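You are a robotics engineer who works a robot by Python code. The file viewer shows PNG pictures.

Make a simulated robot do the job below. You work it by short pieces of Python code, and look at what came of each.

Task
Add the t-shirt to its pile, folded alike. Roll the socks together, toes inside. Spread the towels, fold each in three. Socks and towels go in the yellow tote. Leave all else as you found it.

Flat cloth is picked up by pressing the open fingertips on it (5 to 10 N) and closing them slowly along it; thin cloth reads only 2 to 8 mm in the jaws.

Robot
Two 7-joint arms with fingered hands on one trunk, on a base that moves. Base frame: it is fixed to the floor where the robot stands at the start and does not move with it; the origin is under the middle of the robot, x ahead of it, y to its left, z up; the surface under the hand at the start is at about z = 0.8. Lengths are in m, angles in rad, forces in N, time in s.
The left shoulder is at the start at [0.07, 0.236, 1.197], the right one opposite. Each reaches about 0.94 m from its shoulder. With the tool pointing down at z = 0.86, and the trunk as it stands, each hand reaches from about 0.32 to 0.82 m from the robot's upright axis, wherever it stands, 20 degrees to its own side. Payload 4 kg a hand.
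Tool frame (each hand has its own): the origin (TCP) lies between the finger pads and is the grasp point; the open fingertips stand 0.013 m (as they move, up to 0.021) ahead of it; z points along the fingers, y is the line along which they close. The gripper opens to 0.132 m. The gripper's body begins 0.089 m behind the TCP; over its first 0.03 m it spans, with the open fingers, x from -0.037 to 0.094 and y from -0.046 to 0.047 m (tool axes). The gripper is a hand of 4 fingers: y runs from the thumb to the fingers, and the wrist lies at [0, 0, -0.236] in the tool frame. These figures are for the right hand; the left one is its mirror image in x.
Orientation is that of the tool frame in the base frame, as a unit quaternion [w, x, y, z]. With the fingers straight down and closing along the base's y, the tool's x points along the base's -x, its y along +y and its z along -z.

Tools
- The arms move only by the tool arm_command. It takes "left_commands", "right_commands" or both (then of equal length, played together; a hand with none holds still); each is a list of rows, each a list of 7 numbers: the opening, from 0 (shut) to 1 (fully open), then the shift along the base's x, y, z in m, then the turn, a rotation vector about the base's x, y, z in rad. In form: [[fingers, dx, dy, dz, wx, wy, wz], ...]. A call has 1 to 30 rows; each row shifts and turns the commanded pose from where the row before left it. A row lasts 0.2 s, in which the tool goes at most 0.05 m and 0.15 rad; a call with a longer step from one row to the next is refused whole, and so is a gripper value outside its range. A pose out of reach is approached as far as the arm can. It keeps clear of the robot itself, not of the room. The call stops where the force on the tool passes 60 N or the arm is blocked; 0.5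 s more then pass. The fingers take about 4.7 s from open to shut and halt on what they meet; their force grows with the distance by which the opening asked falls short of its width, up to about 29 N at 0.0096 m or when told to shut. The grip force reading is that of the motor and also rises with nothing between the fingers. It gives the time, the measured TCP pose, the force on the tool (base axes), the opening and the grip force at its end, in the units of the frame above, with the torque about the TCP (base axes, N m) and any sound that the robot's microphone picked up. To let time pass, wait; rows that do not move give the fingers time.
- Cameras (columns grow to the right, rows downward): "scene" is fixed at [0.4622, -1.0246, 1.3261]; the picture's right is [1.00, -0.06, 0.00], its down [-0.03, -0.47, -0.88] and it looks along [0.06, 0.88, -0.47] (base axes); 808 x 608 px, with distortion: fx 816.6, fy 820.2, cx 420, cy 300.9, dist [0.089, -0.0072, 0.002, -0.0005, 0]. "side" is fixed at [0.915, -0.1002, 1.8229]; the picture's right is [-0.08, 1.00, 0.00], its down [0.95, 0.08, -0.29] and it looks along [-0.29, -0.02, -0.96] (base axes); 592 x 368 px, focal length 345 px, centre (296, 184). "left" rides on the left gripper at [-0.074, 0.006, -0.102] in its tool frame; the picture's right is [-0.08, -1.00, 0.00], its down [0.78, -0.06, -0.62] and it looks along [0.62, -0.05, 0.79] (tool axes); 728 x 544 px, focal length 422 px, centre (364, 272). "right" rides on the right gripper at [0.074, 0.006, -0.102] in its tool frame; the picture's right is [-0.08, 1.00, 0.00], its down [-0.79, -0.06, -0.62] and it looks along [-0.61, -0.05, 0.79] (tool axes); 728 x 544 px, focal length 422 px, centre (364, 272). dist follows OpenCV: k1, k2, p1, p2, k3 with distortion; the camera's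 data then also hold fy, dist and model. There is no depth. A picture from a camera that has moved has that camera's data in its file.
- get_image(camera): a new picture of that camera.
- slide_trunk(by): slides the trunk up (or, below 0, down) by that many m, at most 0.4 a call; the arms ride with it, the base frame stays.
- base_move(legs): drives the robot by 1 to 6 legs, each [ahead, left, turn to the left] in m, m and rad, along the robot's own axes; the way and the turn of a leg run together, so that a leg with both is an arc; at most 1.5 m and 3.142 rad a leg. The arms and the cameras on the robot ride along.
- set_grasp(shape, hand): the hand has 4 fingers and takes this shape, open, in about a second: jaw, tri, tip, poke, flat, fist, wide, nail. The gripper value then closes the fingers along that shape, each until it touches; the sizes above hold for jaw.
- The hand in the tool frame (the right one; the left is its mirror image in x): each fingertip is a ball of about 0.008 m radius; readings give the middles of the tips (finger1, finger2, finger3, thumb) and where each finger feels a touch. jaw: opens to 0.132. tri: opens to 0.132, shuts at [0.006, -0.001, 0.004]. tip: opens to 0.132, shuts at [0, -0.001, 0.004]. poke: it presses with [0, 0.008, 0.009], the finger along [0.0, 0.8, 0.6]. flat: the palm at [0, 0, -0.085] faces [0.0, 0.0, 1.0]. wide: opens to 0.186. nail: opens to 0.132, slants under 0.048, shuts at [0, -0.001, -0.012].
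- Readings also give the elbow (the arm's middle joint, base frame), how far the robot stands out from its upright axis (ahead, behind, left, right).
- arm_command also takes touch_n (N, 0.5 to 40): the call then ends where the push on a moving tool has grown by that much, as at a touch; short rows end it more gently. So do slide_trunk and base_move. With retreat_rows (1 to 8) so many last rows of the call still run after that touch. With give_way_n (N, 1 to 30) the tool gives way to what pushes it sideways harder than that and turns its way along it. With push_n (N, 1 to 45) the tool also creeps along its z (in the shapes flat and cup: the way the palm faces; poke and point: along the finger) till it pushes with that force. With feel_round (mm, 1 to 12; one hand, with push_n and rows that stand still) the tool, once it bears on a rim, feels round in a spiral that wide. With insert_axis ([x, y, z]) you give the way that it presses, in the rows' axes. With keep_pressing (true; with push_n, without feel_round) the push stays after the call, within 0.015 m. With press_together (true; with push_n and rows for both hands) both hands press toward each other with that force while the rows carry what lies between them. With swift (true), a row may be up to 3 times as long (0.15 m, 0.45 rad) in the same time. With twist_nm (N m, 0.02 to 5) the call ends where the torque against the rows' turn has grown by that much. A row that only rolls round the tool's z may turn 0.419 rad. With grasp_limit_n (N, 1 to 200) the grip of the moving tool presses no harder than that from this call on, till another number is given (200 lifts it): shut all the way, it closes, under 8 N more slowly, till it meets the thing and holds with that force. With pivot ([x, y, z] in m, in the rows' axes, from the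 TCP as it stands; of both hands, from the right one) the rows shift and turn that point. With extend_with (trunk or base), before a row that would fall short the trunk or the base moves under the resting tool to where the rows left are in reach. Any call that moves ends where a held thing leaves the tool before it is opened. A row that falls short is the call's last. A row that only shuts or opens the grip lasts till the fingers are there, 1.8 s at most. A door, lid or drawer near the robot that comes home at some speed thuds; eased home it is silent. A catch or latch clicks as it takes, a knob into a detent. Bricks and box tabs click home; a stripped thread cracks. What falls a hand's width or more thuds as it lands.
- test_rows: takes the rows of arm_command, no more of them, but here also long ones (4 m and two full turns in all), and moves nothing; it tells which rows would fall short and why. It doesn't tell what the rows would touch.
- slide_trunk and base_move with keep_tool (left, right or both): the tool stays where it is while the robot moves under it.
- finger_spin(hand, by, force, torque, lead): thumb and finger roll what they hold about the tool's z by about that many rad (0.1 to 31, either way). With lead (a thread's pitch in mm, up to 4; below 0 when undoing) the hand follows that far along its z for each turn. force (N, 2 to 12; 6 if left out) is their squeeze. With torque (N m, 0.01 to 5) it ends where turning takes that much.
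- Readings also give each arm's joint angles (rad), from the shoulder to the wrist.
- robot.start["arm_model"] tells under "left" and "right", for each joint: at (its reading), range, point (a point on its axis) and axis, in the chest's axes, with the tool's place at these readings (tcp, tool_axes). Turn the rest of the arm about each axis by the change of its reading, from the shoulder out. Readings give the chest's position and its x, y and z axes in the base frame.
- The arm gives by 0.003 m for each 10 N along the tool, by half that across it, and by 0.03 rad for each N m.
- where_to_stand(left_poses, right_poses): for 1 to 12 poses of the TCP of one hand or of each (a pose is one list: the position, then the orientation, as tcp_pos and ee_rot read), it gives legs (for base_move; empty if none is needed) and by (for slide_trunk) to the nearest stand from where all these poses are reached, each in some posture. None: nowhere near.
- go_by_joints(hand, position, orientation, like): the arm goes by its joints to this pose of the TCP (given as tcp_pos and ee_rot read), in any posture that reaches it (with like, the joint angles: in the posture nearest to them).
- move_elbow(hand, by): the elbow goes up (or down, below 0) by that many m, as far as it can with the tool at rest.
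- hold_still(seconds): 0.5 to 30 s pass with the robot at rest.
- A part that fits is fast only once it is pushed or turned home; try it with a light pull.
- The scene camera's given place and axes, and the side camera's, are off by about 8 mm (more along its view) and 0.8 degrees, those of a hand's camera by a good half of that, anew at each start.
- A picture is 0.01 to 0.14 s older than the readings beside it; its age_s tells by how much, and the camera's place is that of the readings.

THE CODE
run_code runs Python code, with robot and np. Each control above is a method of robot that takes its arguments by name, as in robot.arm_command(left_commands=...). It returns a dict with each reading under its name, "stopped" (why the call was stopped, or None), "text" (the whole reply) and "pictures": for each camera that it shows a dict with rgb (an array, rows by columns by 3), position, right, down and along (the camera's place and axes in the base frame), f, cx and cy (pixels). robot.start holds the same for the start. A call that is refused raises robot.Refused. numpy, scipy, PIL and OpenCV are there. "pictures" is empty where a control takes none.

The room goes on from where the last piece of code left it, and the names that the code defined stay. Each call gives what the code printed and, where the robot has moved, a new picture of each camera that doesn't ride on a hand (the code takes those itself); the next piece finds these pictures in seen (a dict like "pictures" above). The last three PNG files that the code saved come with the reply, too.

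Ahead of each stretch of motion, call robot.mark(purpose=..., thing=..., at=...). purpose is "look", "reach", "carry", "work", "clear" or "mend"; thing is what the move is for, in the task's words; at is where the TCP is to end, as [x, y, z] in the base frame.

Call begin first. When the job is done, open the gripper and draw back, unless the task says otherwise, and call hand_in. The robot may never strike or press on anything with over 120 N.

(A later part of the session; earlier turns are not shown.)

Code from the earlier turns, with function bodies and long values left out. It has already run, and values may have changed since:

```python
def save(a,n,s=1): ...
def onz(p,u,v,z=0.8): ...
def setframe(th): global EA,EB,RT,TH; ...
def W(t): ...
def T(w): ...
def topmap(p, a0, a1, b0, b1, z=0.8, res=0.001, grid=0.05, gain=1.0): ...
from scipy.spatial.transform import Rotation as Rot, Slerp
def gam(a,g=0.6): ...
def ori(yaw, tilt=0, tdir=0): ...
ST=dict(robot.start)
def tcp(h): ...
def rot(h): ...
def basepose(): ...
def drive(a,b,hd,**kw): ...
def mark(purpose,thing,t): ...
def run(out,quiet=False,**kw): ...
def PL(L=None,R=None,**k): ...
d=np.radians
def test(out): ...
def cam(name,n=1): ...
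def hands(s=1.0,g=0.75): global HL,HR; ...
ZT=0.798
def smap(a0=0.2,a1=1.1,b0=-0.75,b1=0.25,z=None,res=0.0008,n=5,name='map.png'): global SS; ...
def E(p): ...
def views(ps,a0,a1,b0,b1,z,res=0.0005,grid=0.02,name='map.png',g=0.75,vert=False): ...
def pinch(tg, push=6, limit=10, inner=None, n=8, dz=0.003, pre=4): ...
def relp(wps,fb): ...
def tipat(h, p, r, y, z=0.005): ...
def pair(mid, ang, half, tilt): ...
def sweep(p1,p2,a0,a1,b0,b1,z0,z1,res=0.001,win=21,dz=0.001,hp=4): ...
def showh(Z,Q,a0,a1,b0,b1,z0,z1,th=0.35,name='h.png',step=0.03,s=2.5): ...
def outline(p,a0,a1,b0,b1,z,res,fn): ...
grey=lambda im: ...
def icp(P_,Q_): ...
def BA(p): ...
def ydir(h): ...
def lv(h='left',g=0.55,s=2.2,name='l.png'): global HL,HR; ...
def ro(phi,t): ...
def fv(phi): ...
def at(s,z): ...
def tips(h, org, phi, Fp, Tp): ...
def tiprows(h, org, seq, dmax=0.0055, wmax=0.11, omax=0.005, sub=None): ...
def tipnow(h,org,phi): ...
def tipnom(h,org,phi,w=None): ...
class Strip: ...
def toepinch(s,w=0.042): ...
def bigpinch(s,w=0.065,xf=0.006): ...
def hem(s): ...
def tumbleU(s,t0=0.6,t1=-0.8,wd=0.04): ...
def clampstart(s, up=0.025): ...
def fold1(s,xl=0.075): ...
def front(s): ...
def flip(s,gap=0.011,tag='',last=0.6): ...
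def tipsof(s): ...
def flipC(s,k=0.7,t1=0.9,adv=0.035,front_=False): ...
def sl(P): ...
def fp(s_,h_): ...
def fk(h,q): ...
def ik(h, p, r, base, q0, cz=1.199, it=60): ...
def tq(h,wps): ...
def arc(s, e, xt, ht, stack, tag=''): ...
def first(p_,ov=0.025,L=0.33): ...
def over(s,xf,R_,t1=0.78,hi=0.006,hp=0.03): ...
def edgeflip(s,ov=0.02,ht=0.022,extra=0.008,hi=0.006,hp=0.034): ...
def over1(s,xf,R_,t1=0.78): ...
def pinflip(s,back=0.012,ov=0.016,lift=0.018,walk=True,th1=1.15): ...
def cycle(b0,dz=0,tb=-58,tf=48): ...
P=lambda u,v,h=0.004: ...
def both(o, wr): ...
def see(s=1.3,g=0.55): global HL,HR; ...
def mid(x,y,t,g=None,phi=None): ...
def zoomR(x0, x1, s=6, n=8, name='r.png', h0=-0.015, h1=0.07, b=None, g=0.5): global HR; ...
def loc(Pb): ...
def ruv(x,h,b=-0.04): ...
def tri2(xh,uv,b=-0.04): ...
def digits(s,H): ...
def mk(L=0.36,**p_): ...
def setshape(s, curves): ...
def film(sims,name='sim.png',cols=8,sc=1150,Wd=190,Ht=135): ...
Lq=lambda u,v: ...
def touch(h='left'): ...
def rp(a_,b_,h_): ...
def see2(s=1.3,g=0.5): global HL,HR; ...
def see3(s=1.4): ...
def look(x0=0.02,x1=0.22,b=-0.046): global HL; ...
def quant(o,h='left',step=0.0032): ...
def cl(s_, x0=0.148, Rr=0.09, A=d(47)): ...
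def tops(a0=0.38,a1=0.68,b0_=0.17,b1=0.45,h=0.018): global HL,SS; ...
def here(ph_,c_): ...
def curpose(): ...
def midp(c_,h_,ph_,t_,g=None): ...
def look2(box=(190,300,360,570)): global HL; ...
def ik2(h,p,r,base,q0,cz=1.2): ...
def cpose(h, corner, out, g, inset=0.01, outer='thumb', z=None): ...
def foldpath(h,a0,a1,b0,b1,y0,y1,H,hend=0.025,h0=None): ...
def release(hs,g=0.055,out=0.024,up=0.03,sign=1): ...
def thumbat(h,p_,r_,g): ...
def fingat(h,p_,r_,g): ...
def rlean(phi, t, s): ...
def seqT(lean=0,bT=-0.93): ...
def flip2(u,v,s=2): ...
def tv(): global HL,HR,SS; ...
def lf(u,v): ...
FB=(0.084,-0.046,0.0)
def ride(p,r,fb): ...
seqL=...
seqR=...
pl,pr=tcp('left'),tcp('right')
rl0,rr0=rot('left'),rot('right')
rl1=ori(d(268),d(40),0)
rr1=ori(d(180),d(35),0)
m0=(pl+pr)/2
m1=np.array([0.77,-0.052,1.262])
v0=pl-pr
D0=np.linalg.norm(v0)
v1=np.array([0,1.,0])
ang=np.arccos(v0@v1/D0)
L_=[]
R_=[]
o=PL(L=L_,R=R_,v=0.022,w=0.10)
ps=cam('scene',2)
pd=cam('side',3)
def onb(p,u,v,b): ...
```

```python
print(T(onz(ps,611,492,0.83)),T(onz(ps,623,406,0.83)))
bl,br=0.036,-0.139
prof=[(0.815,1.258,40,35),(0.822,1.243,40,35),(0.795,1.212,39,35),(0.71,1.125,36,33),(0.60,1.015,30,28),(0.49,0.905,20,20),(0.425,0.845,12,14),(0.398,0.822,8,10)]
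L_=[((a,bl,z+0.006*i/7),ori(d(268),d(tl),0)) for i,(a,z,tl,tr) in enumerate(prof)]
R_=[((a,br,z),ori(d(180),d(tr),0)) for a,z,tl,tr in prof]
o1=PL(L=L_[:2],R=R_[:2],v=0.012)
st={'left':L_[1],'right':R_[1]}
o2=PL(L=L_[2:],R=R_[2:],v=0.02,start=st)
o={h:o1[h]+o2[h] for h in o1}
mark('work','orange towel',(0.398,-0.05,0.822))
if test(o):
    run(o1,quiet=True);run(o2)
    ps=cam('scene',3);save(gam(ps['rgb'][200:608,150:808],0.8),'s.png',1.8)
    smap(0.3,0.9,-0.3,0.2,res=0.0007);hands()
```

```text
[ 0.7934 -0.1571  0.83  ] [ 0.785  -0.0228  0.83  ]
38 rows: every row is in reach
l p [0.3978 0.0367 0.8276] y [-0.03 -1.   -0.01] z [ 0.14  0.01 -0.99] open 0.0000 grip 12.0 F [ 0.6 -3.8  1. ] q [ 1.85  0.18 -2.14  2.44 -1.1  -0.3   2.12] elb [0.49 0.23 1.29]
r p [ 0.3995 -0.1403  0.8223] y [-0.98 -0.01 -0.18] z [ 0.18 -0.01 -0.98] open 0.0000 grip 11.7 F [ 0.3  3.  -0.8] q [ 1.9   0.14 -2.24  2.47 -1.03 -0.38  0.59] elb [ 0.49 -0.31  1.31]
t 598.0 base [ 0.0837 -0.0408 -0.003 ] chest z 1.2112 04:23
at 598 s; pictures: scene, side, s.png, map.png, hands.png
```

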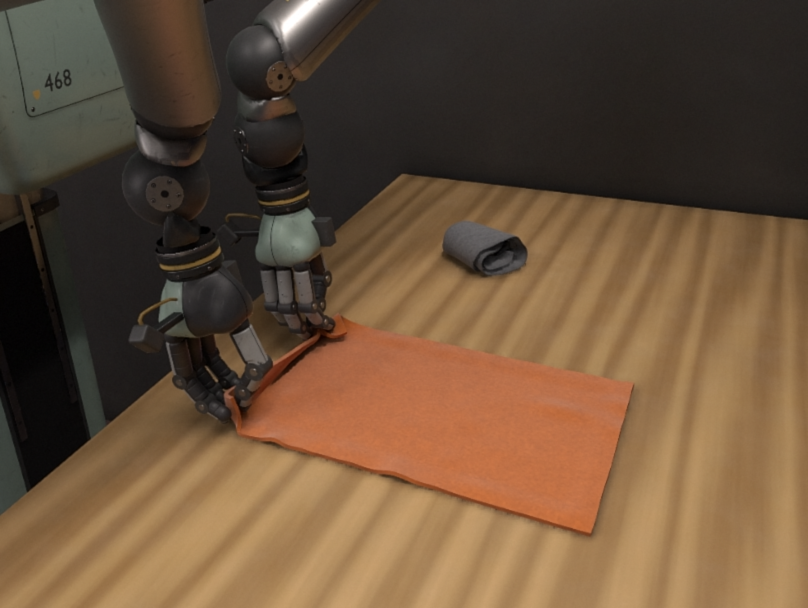

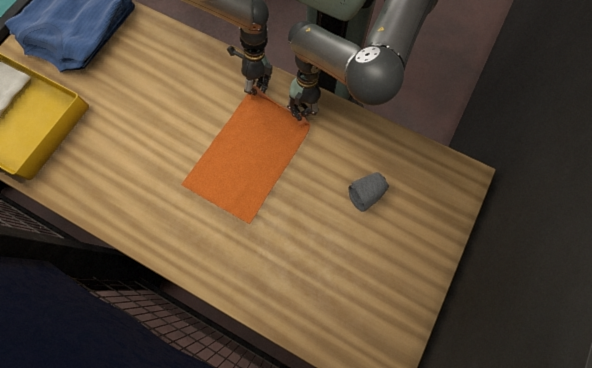

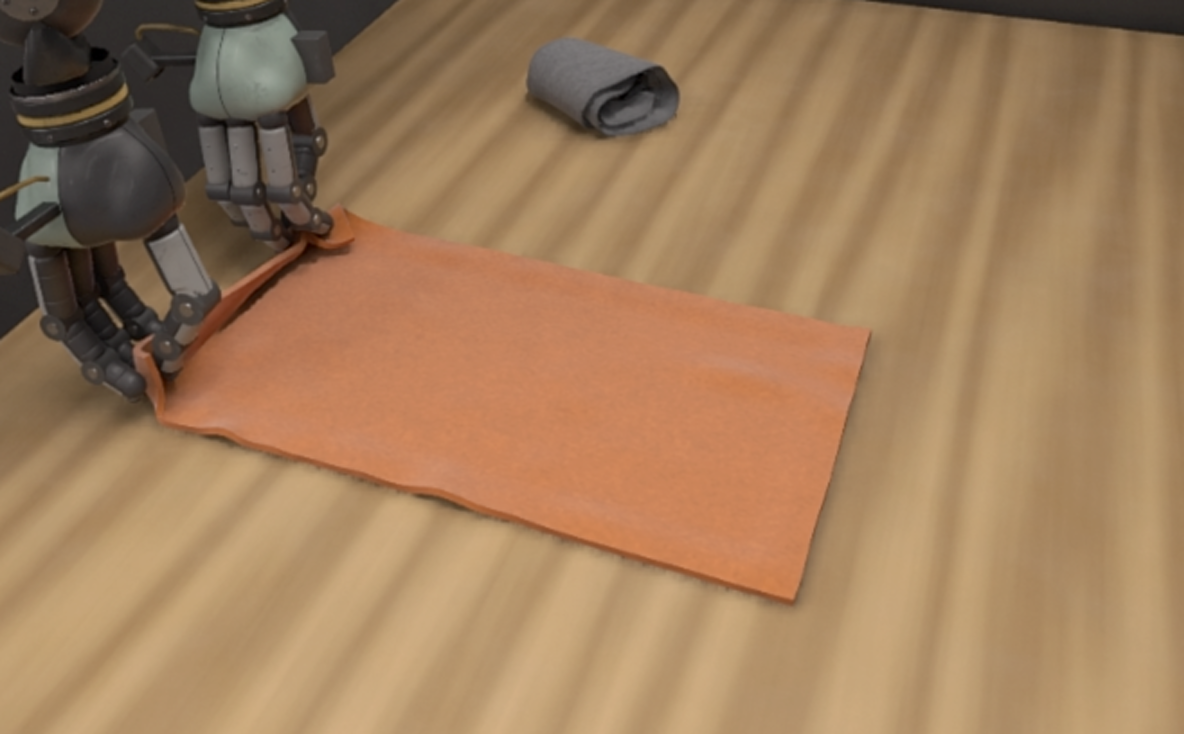

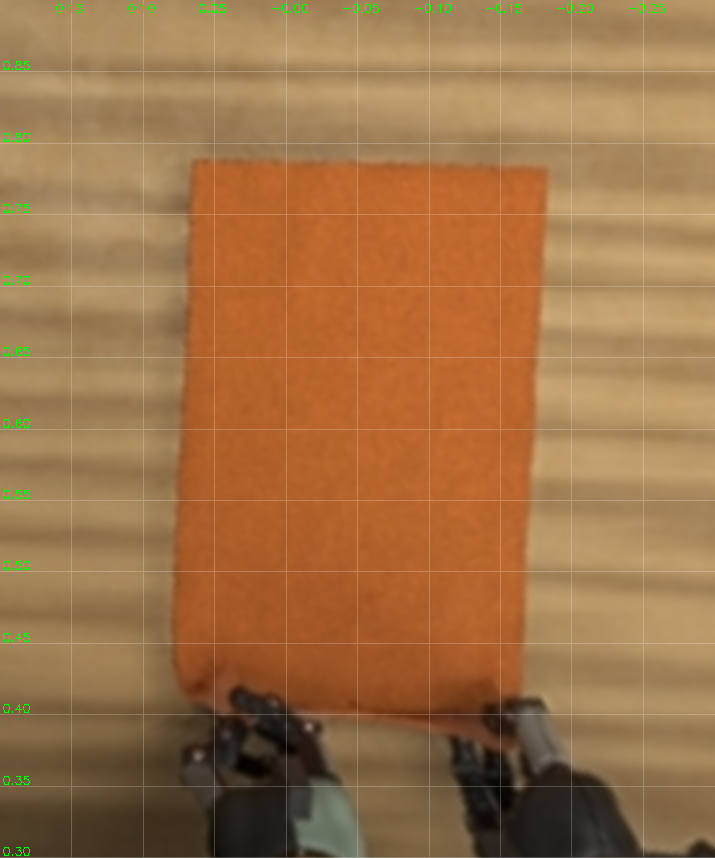

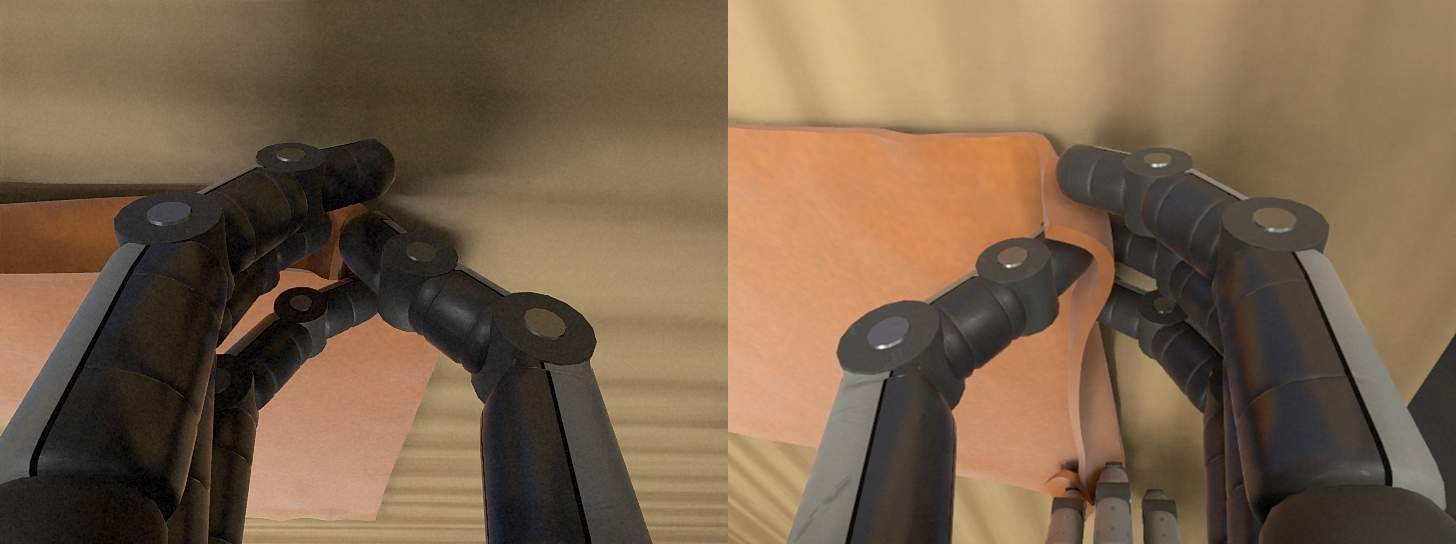

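```python
ps=cam('scene',8);save(gam(ps['rgb'][280:460,190:390],0.7),'s.png',6)
HR=cam('right',3);HL=cam('left',3)
save(gam(HR['rgb'][400:544,260:480],0.7),'r.png',5);save(gam(HL['rgb'][120:400,150:500],0.5),'l.png',3.5)
```

```text
at 598 s; pictures: s.png, r.png, l.png
```

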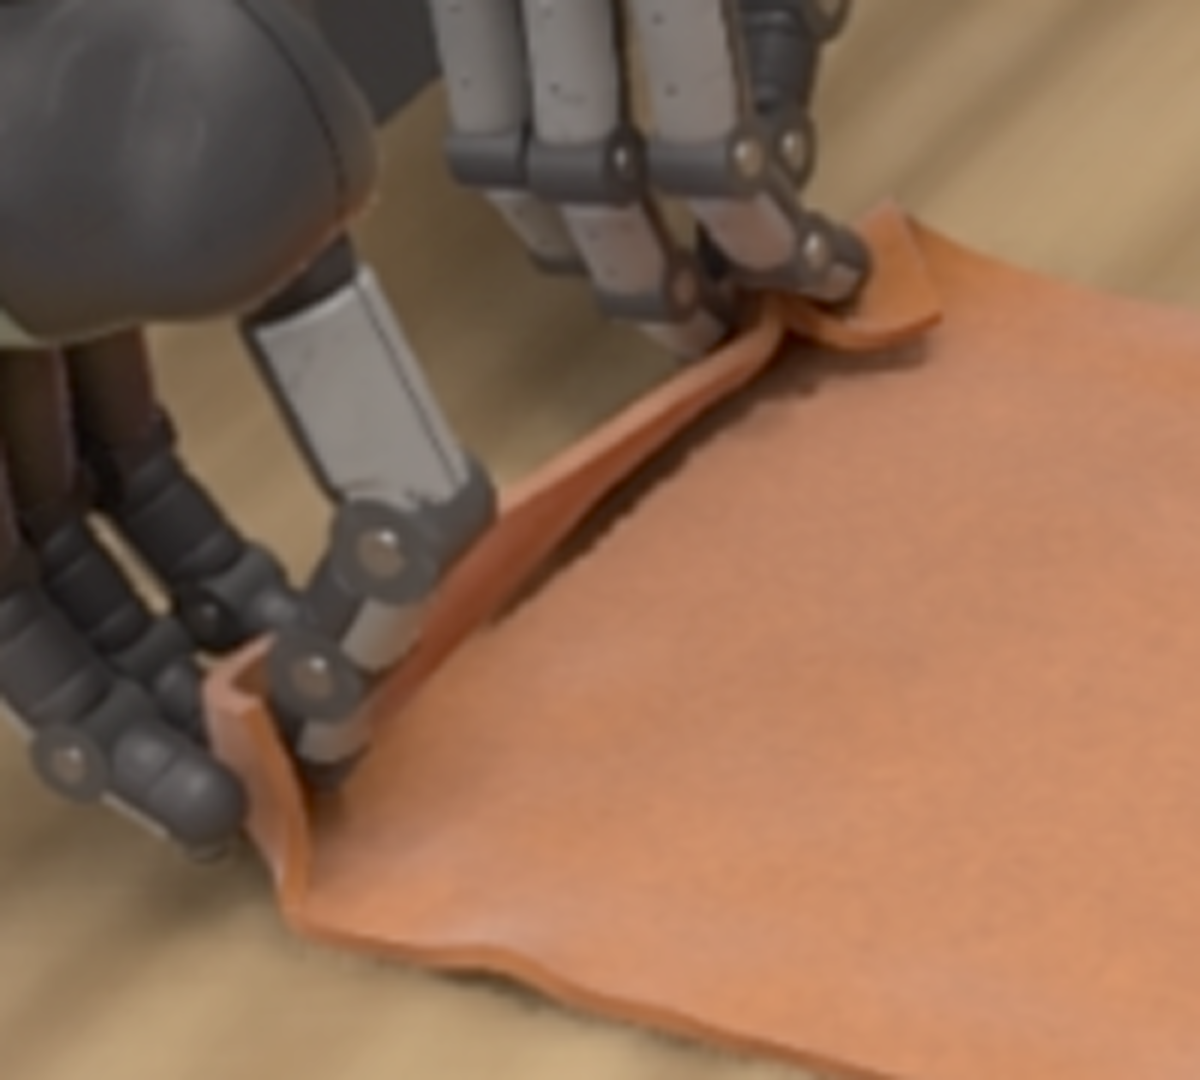

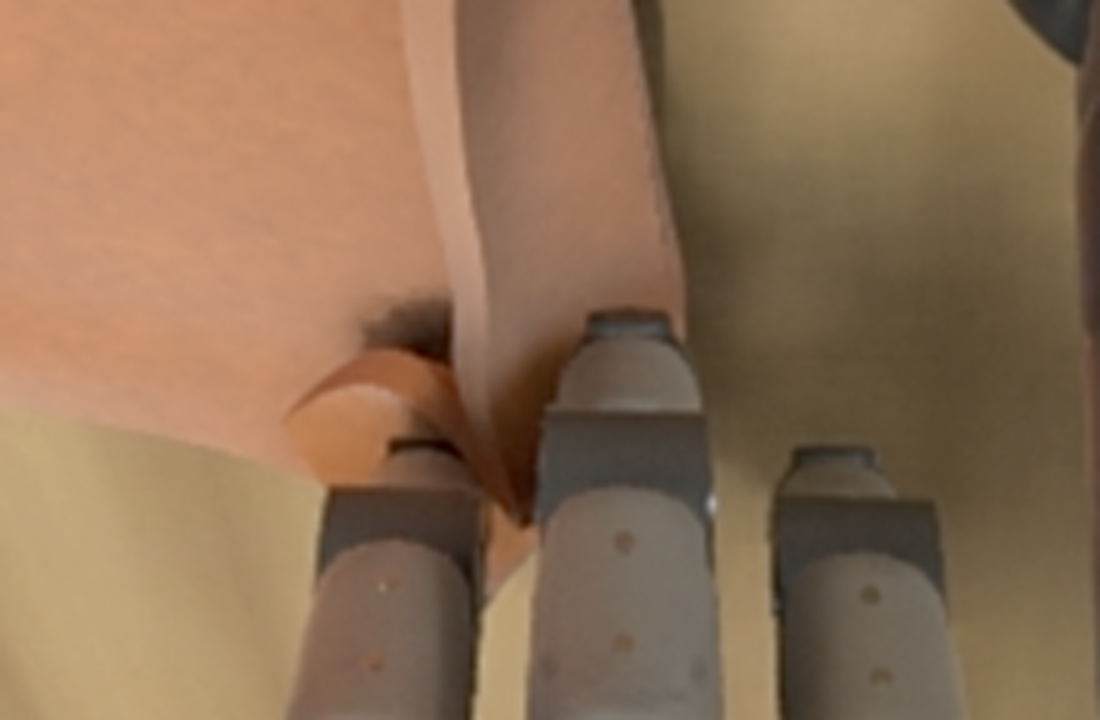

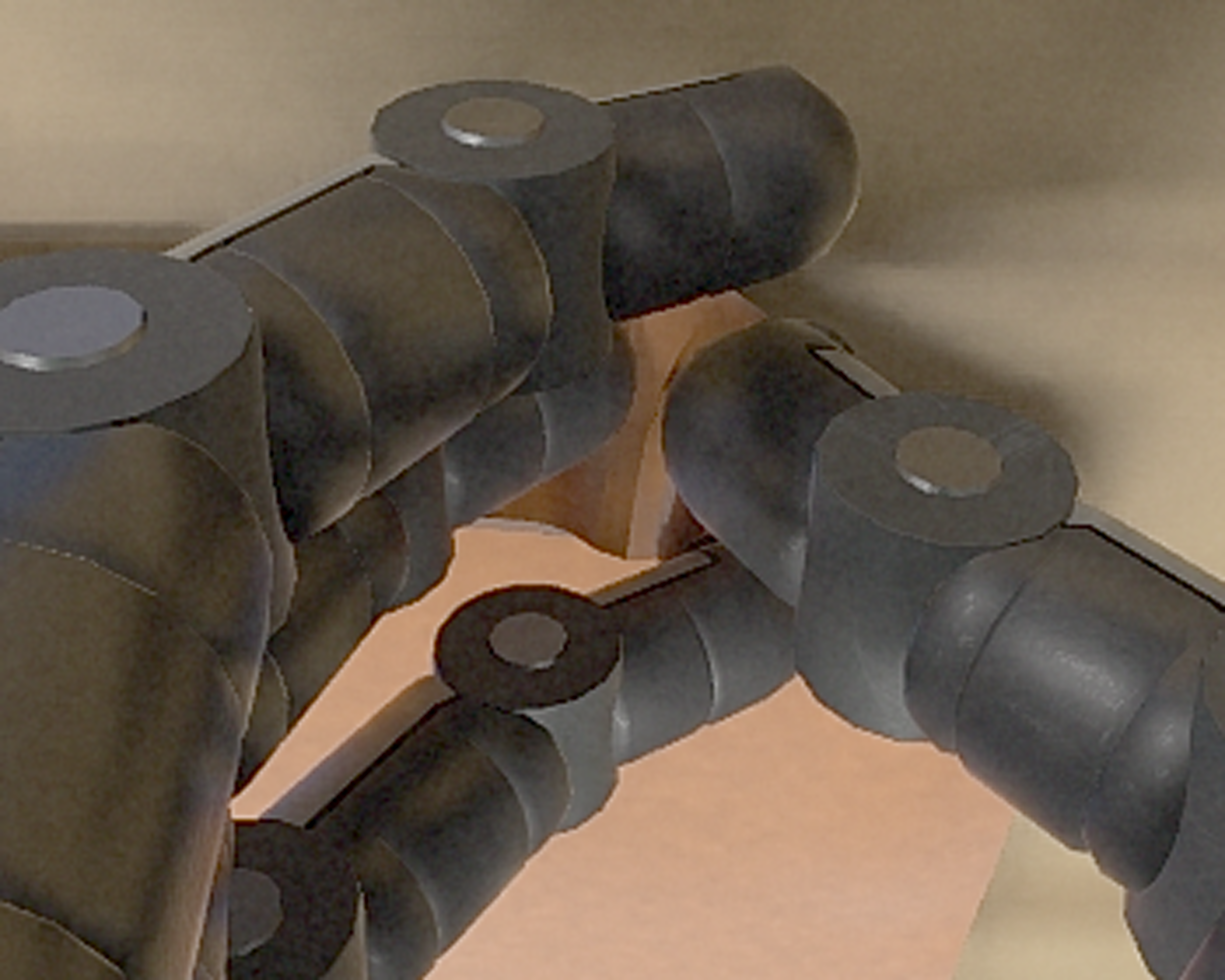

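```python
rR=ori(d(183),d(12),np.pi)
R_=[((0.392,-0.141,0.8205),ori(d(181),d(2),0),0.02),(thumbat('right',(0.385,-0.143,0.017),ori(d(182),d(7),np.pi),0.036),ori(d(182),d(7),np.pi),0.036),(thumbat('right',(0.368,-0.146,0.017),rR,0.04),rR,0.04),(thumbat('right',(0.362,-0.147,0.05),rR,0.05),rR,0.05)]
L_=[((0.394,0.038,0.828),ori(d(268),d(6),0),0.022),((0.382,0.041,0.832),ori(d(266),d(2),0),0.04),((0.372,0.044,0.845),ori(d(260),d(2),np.pi),0.05),((0.372,0.05,0.872),ori(d(250),d(4),np.pi),0.054)]
o=PL(L=L_,R=R_,v=0.007,w=0.06)
mark('clear','orange towel',R_[-1][0])
print([np.round(r[0]*0.132,3) for r in o['right']])
if test(o):
    run(o)
    ps=cam('scene',5);save(gam(ps['rgb'][260:480,170:420],0.7),'s.png',5);hands()
```

```text
[np.float64(0.02), np.float64(0.02), np.float64(0.02), np.float64(0.036), np.float64(0.036), np.float64(0.036), np.float64(0.036), np.float64(0.036), np.float64(0.036), np.float64(0.04), np.float64(0.04), np.float64(0.04), np.float64(0.05), np.float64(0.05), np.float64(0.05), np.float64(0.05), np.float64(0.05), np.float64(0.05)]
18 rows: every row is in reach
l p [0.3721 0.0502 0.8717] y [-0.35 -0.94  0.02] z [-0.07 -0.   -1.  ] open 0.0533 grip 0.1 F [ 0.2  0.1 -0.3] q [ 1.95  0.35 -2.07  2.47 -1.04  0.01  1.66] elb [0.47 0.28 1.32]
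r p [ 0.3266 -0.15    0.8583] y [-0.98 -0.04  0.21] z [-0.21  0.   -0.98] open 0.0486 grip 0.0 F [ 0.4  0.3 -0.6] q [ 1.94  0.35 -2.16  2.49 -0.92  0.07  0.38] elb [ 0.47 -0.37  1.32]
t 602.8 base [ 0.0837 -0.0408 -0.003 ] chest z 1.2124 04:24
at 603 s; pictures: scene, side, s.png, hands.png
```

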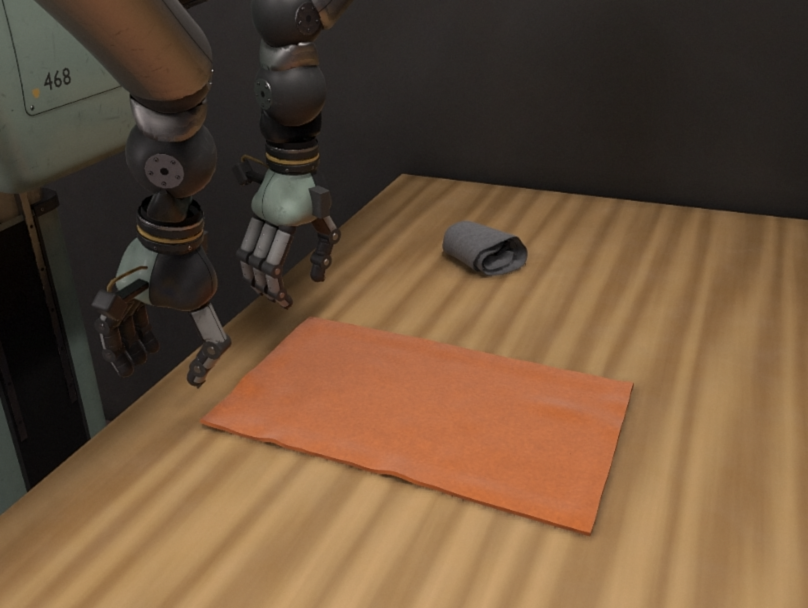

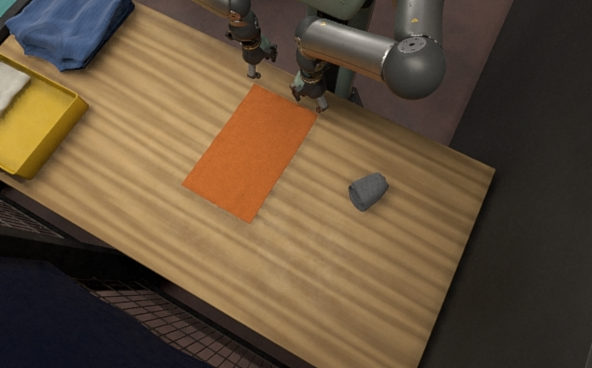

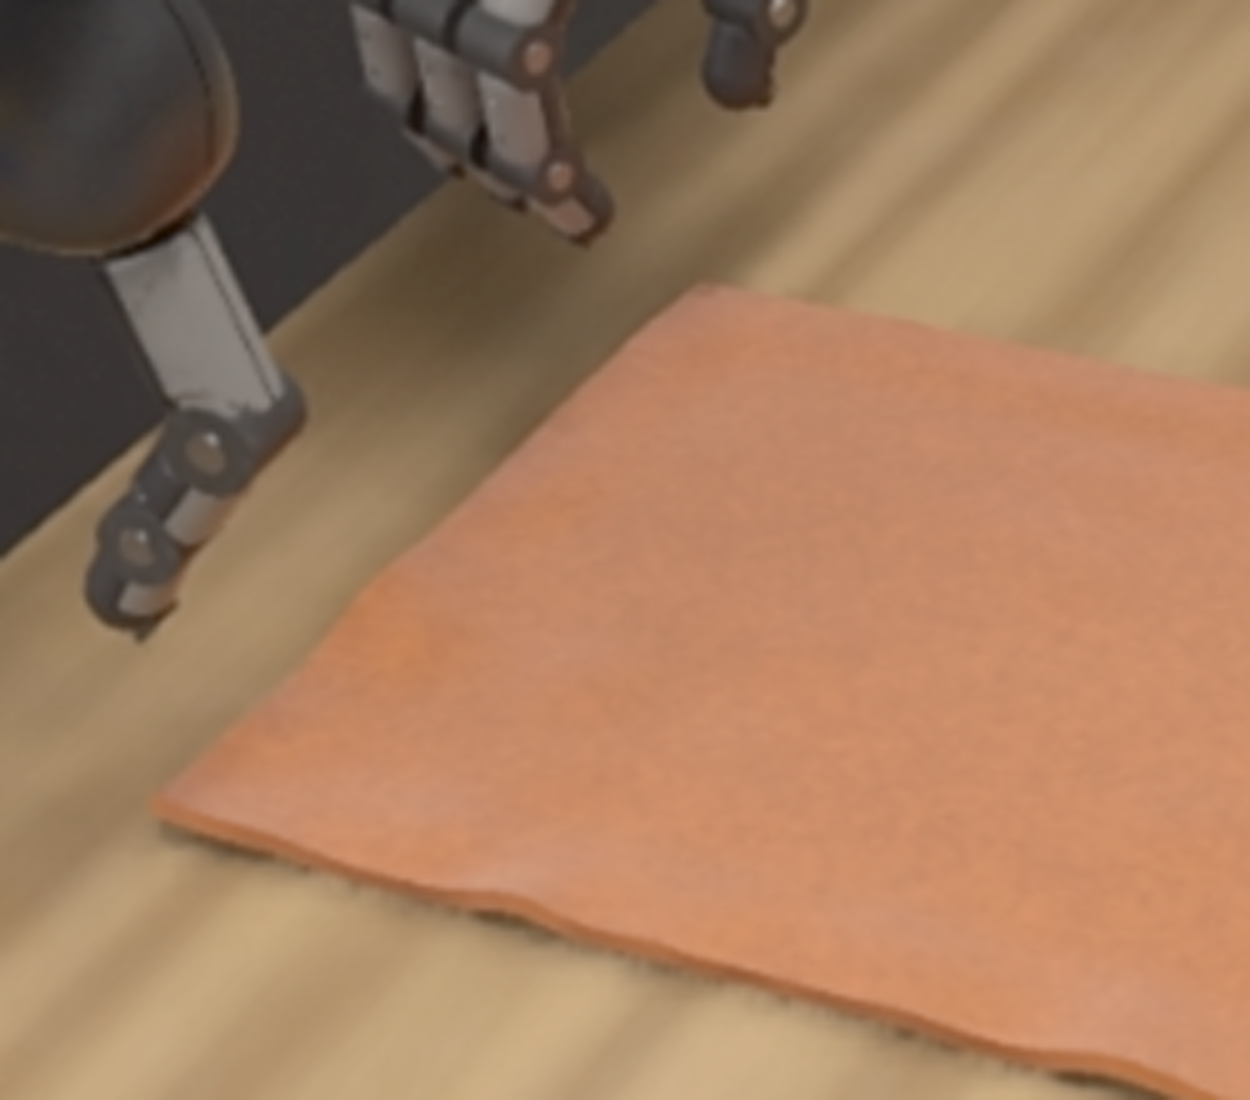

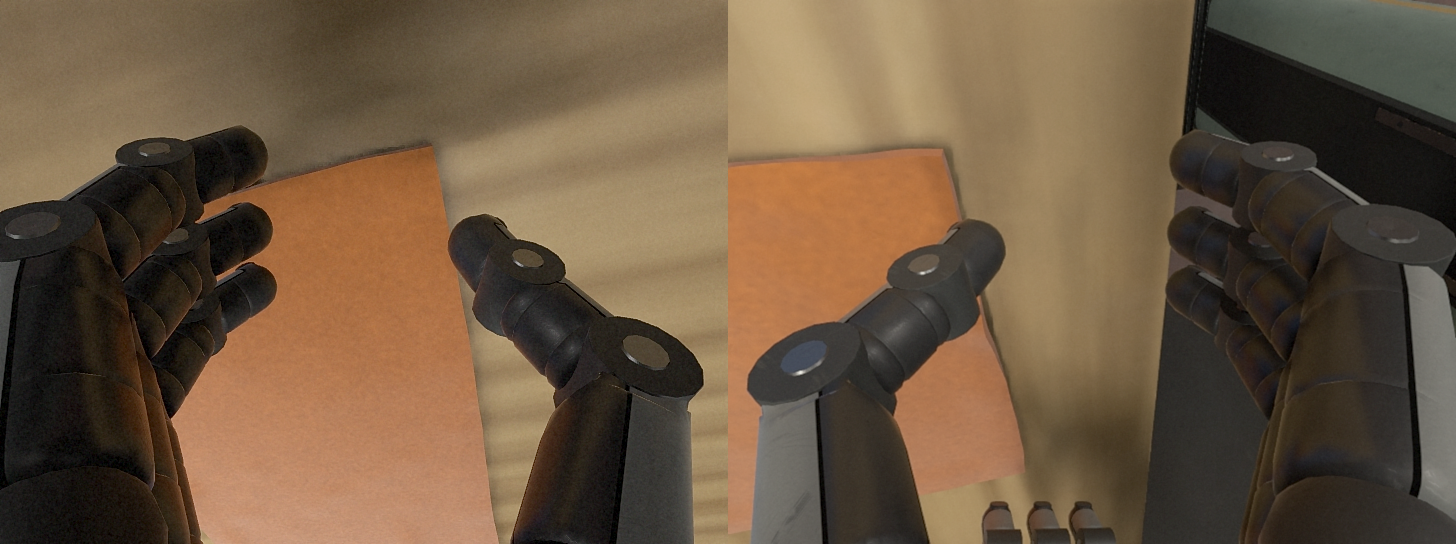

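```python
SS=cam('side',6);PS=cam('scene',5)
views([SS,PS],0.33,0.83,-0.22,0.12,ZT+0.004,res=0.0006,grid=0.02,g=0.85)
print('scene',[np.round(T(onz(PS,u,v,ZT+0.004)),4) for u,v in ((203,422),(310.5,317.5),(633,383.5),(591,529))])
print('L',T(onz(HL,433,148,ZT+0.004)),'R',T(onz(HR,941-728,152,ZT+0.004)))
```

```text
scene [array([ 0.3713, -0.1623,  0.802 ]), array([0.3742, 0.0765, 0.802 ]), array([0.7865, 0.0658, 0.802 ]), array([ 0.7819, -0.178 ,  0.802 ])]
L [0.3722 0.0778 0.802 ] R [ 0.3702 -0.163   0.802 ]
at 603 s; pictures: map.png
```

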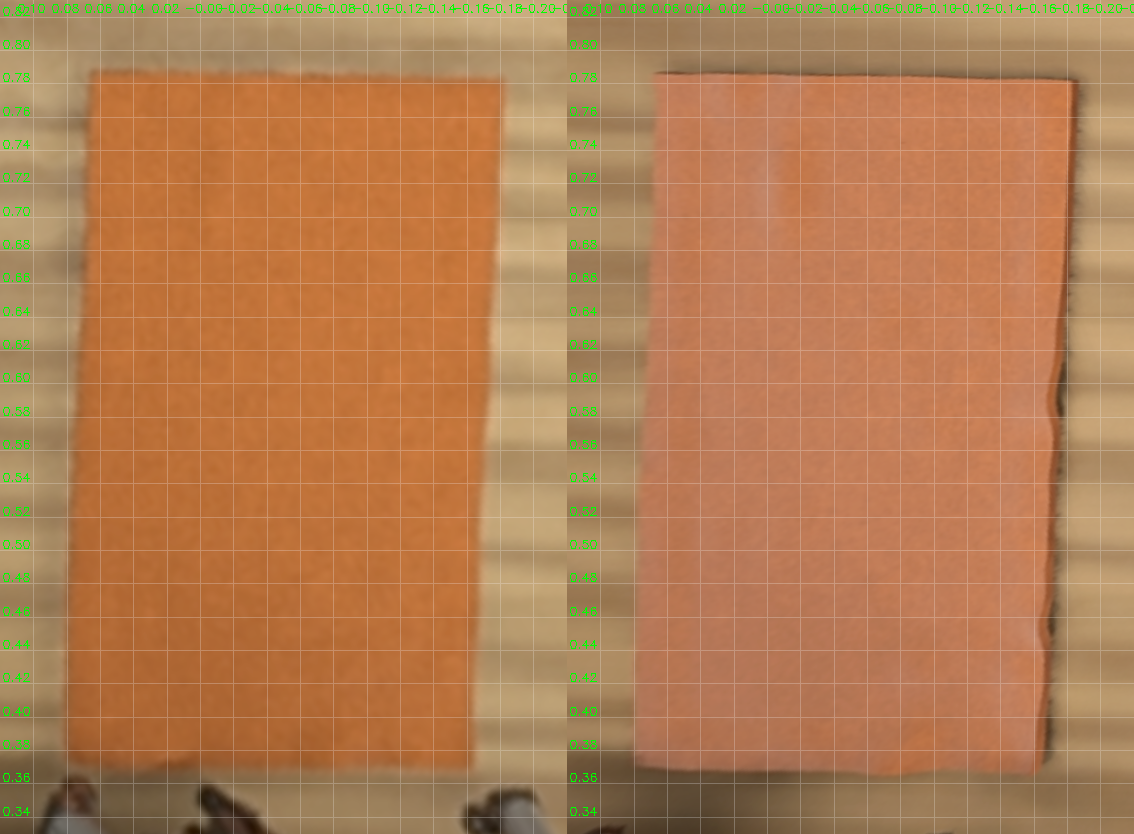

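```python
import linecache
G=0.054
cFL=np.array([0.7865,0.066]);cFR=np.array([0.782,-0.179])
pL,rL=cpose('left',cFL,d(37),G,inset=0.0125);pR,rR=cpose('right',cFR,d(-41),G,inset=0.0125)
L=[(tcp('left')+[0.08,0,0.012],ori(d(240)),G),(pL+[0,0,0.045],rL,G)]
R=[(tcp('right')+[0.09,0,0.02],ori(d(172),d(6),np.pi),G),(pR+[0,0,0.045],rR,G)]
o=PL(L=L,R=R,v=0.036)
mark('reach','orange towel',pR+[0,0,0.045])
if test(o): run(o)
HR=cam('right',4);HL=cam('left',4)
save(np.hstack([gam(topmap(HL,0.70,0.82,-0.01,0.11,z=ZT+0.004,res=0.0002,grid=0.01),0.8),gam(topmap(HR,0.70,0.82,-0.22,-0.10,z=ZT+0.004,res=0.0002,grid=0.01),0.8)]),'map.png')
save(gam(np.hstack([HL['rgb'],HR['rgb']]),0.8),'hands.png',1.0)
```

```text
13 rows: every row is in reach
l p [0.7469 0.0358 0.865 ] y [-0.8  -0.6  -0.01] z [ 0.    0.01 -1.  ] open 0.0533 grip 0.0 F [ 0.1 -0.1  0.1] q [ 1.78  0.04 -2.23  1.   -1.11  0.51  0.09] elb [0.5  0.18 1.26]
r p [ 0.7447 -0.1462  0.8595] y [-0.76  0.65  0.  ] z [-0. -0. -1.] open 0.0520 grip 0.0 F [ 0.5 -0.1 -0.2] q [ 1.78  0.09 -2.23  1.03 -1.11  0.49  0.13] elb [ 0.5  -0.29  1.26]
t 606.0 base [ 0.0837 -0.0408 -0.003 ] chest z 1.2115 04:26
at 606 s; pictures: scene, side, map.png, hands.png
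```

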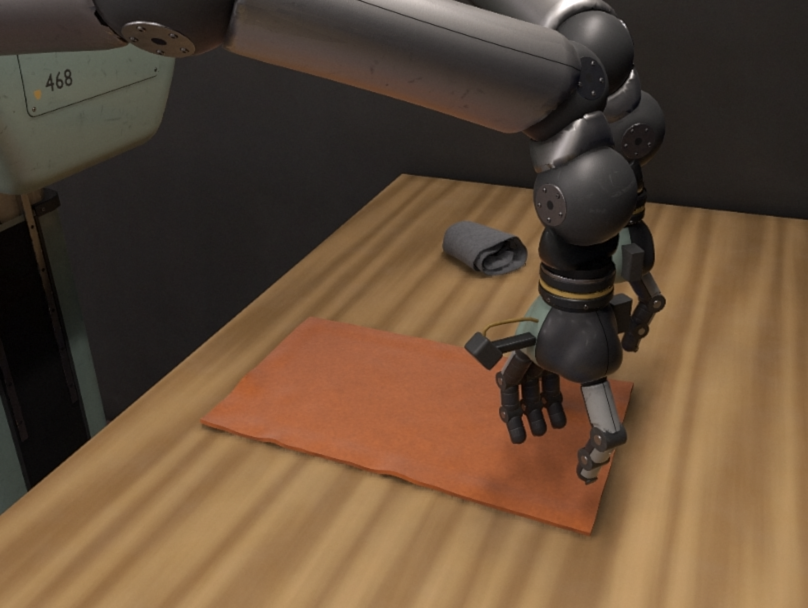

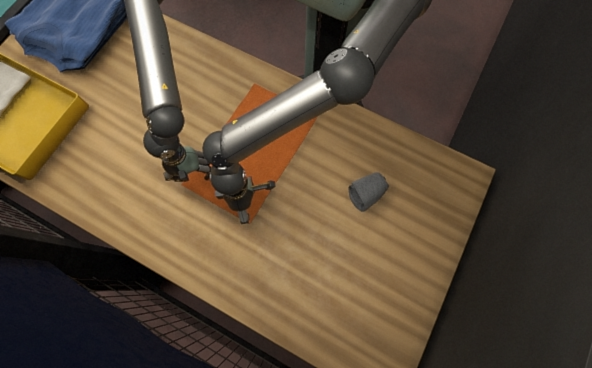

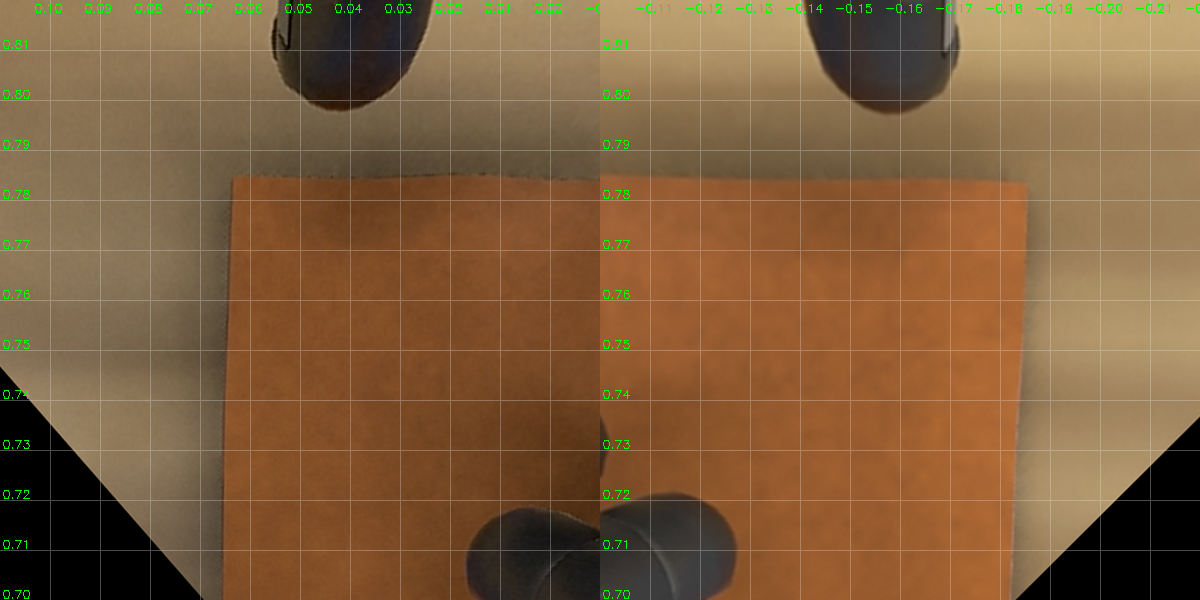

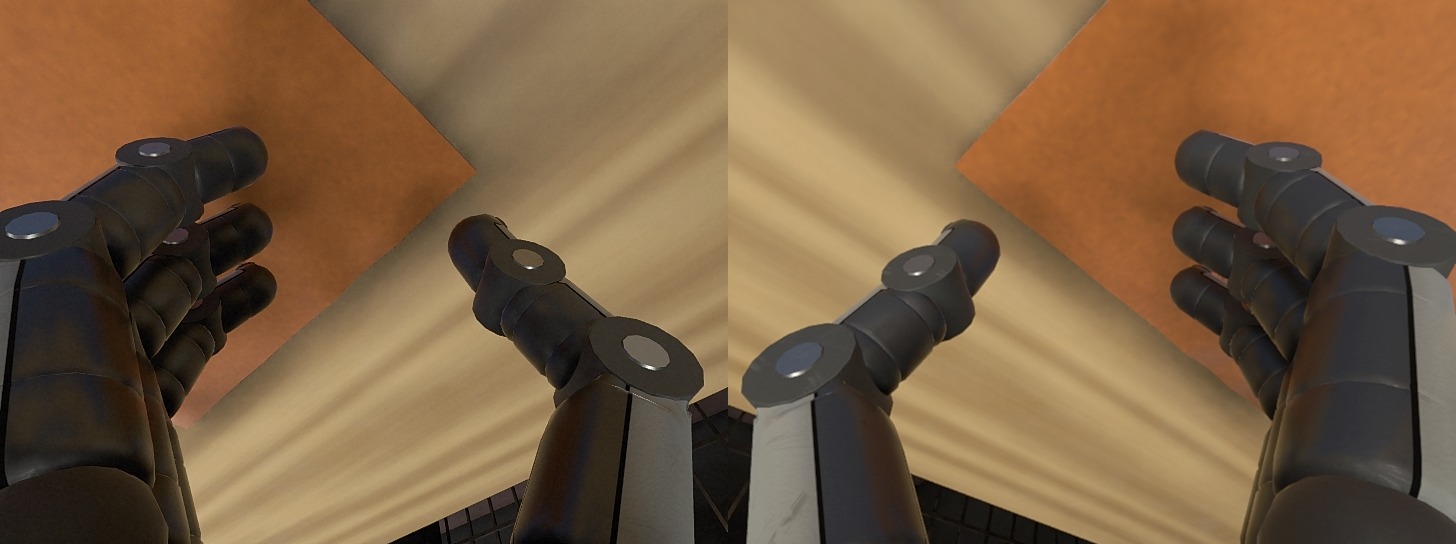

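```python
cFL=np.array([0.785,0.0633]);cFR=np.array([0.7835,-0.1845])
pL,rL=cpose('left',cFL,d(37),G,inset=0.0125);pR,rR=cpose('right',cFR,d(-40),G,inset=0.0125)
mark('reach','orange towel',pR)
r=pinch({'left':(pL[0],pL[1],0.8195,rL),'right':(pR[0],pR[1],0.8150,rR)},push=5.5,limit=11,inner={'left':1,'right':1},n=9,pre=3)
HR=cam('right',3);HL=cam('left',3)
save(gam(np.hstack([HL['rgb'][40:460,180:560],HR['rgb'][40:460,180:560]]),0.7),'hands.png',1.8)
pc=cam('scene',5);save(gam(pc['rgb'][330:560,430:700],0.8),'sc.png',4)
```

```text
l p [0.7457 0.0328 0.8186] y [-0.8  -0.6   0.01] z [-0. -0. -1.] open 0.0533 grip 0.0 F [0.3 0.6 5.7] q [ 1.66  0.02 -2.19  0.9  -1.11  0.45  0.03] elb [0.5  0.17 1.23]
r p [ 0.7459 -0.1531  0.8138] y [-0.76  0.65  0.  ] z [ 0.  0. -1.] open 0.0528 grip 0.0 F [-0.1 -0.2  5.1] q [ 1.69  0.08 -2.25  0.98 -1.05  0.46  0.1 ] elb [ 0.5  -0.29  1.23]
t 608.2 base [ 0.0837 -0.0408 -0.003 ] chest z 1.2123 04:26
l p [0.7277 0.0193 0.8167] y [-0.8 -0.6  0. ] z [-0. -0. -1.] open 0.0161 grip 11.3 F [ 0.2 -0.4  3.5] q [ 1.67  0.05 -2.15  1.01 -1.12  0.38  0.09] elb [0.5  0.18 1.23]
r p [ 0.7285 -0.1389  0.8112] y [-0.76  0.65 -0.  ] z [ 0.  0. -1.] open 0.0153 grip 11.3 F [-0.2 -0.2  5. ] q [ 1.7   0.1  -2.21  1.07 -1.05  0.39  0.16] elb [ 0.5  -0.29  1.24]
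t 610.5 base [ 0.0837 -0.0408 -0.003 ] chest z 1.2121 04:26
[[-0.0233, 0.0124, 0.0031], [0.0001, 0.0119, 0.0035], [0.0231, 0.011, 0.004], [-0.0001, -0.0106, 0.0005]]
[[0.0229, 0.0113, 0.0027], [-0.0001, 0.012, 0.0033], [-0.0222, 0.0122, 0.0028], [0.0002, -0.0089, 0.0004]]
at 611 s; pictures: scene, side, hands.png, sc.png
```

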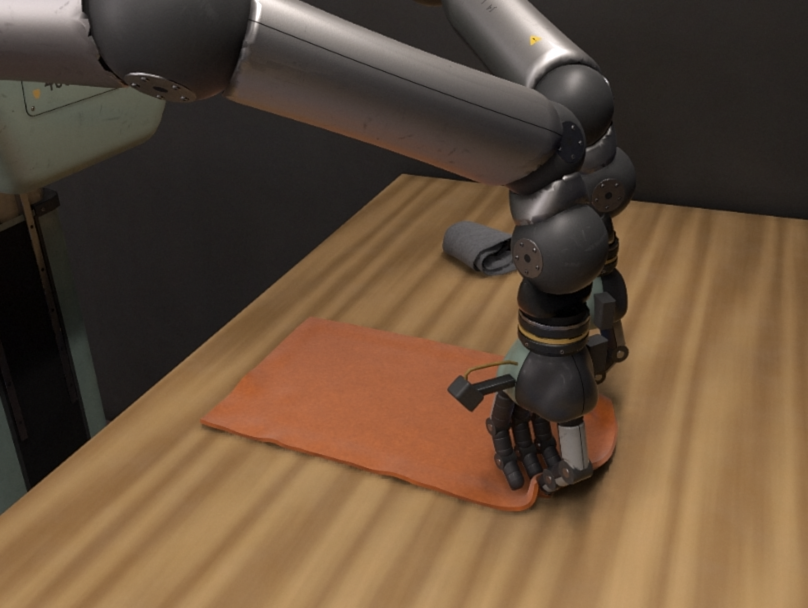

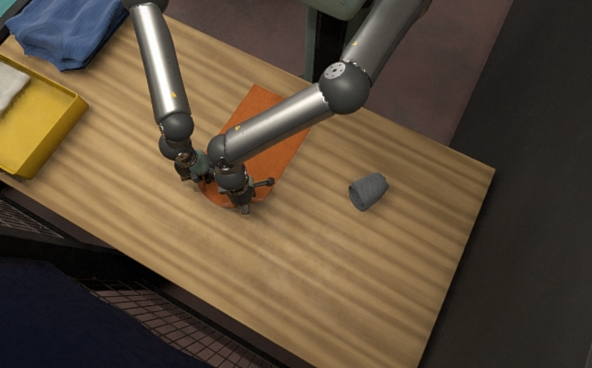

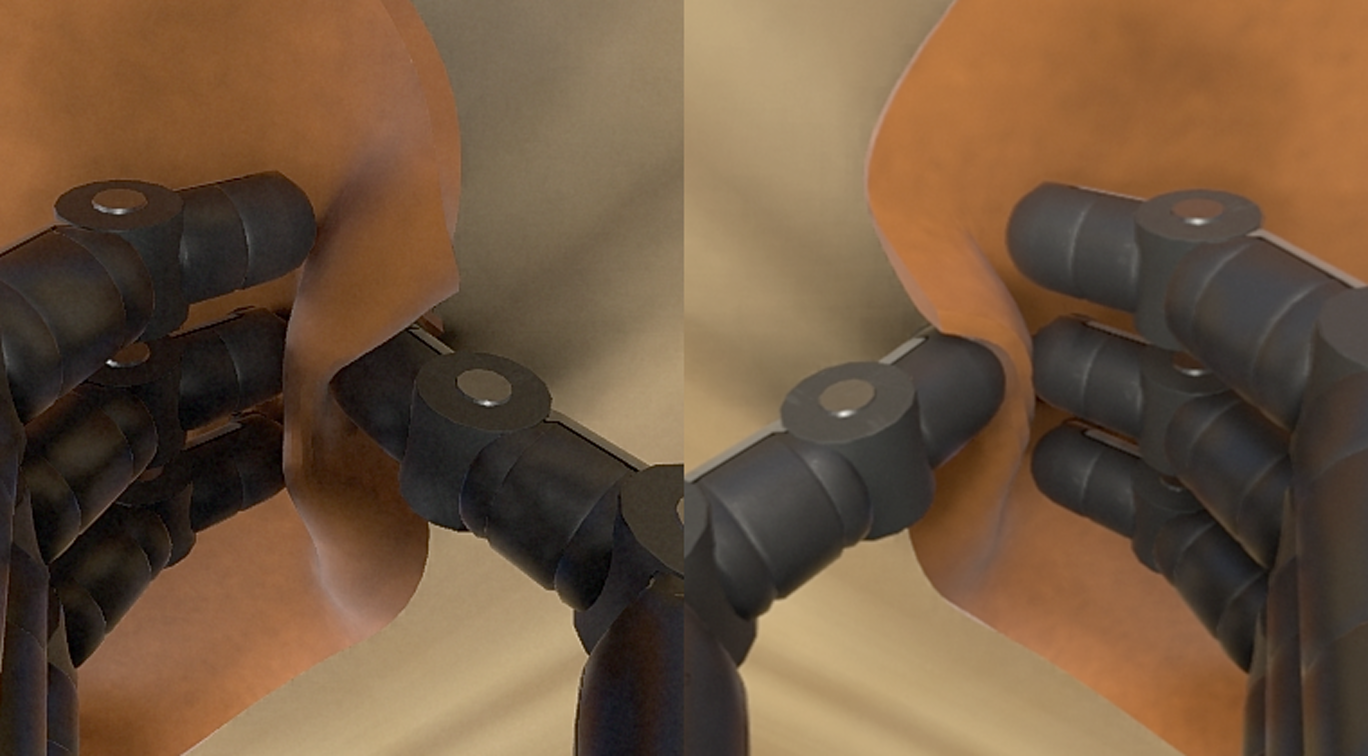

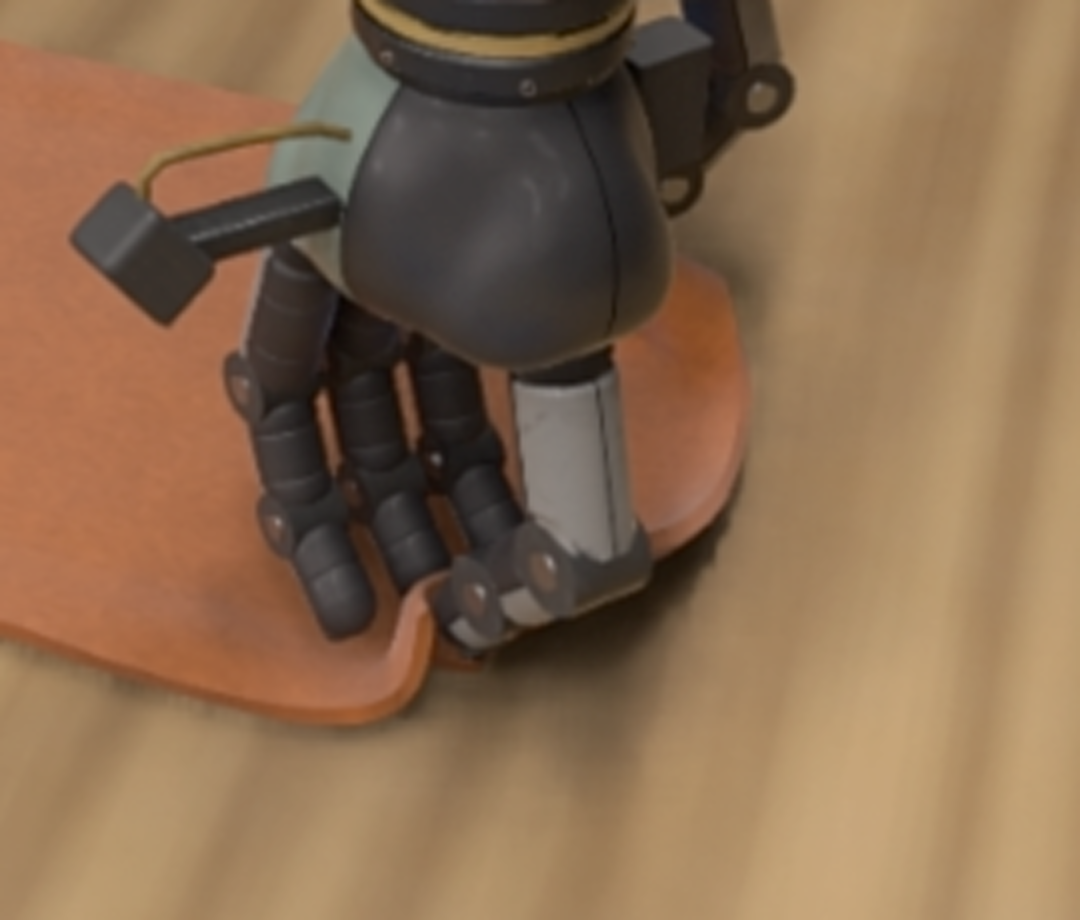

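```python
ZH={'left':0.8185-0.012,'right':0.8132-0.012}
L=foldpath('left',0.7277,0.576,0.0193,0.029,217,139,0.067)
R=foldpath('right',0.7285,0.572,-0.1389,-0.130,140,216,0.068)
o=PL(L=L,R=R,v=0.014,w=0.12)
mark('work','orange towel',R[-1][0])
if test(o):
    r=run(o)
    pc=cam('scene',5);save(gam(pc['rgb'][280:540,180:600],0.8),'sc.png',3)
    hands(1.0,0.8)
```

```text
17 rows: every row is in reach
l p [0.5755 0.0296 0.8295] y [-0.76  0.66  0.  ] z [-0.  0. -1.] open 0.0065 grip 10.9 F [0.6 0.1 0.1] q [ 1.9   0.25 -2.23  1.82 -0.94  0.17 -0.77] elb [0.49 0.25 1.3 ]
r p [ 0.5713 -0.1307  0.8238] y [-0.81 -0.59  0.  ] z [ 0.  0. -1.] open 0.0005 grip 10.9 F [ 0.9 -0.1  0.2] q [ 1.89  0.27 -2.25  1.84 -0.93  0.15 -0.7 ] elb [ 0.48 -0.35  1.3 ]
t 614.8 base [ 0.0837 -0.0408 -0.003 ] chest z 1.2118 04:27
at 615 s; pictures: scene, side, sc.png, hands.png
```

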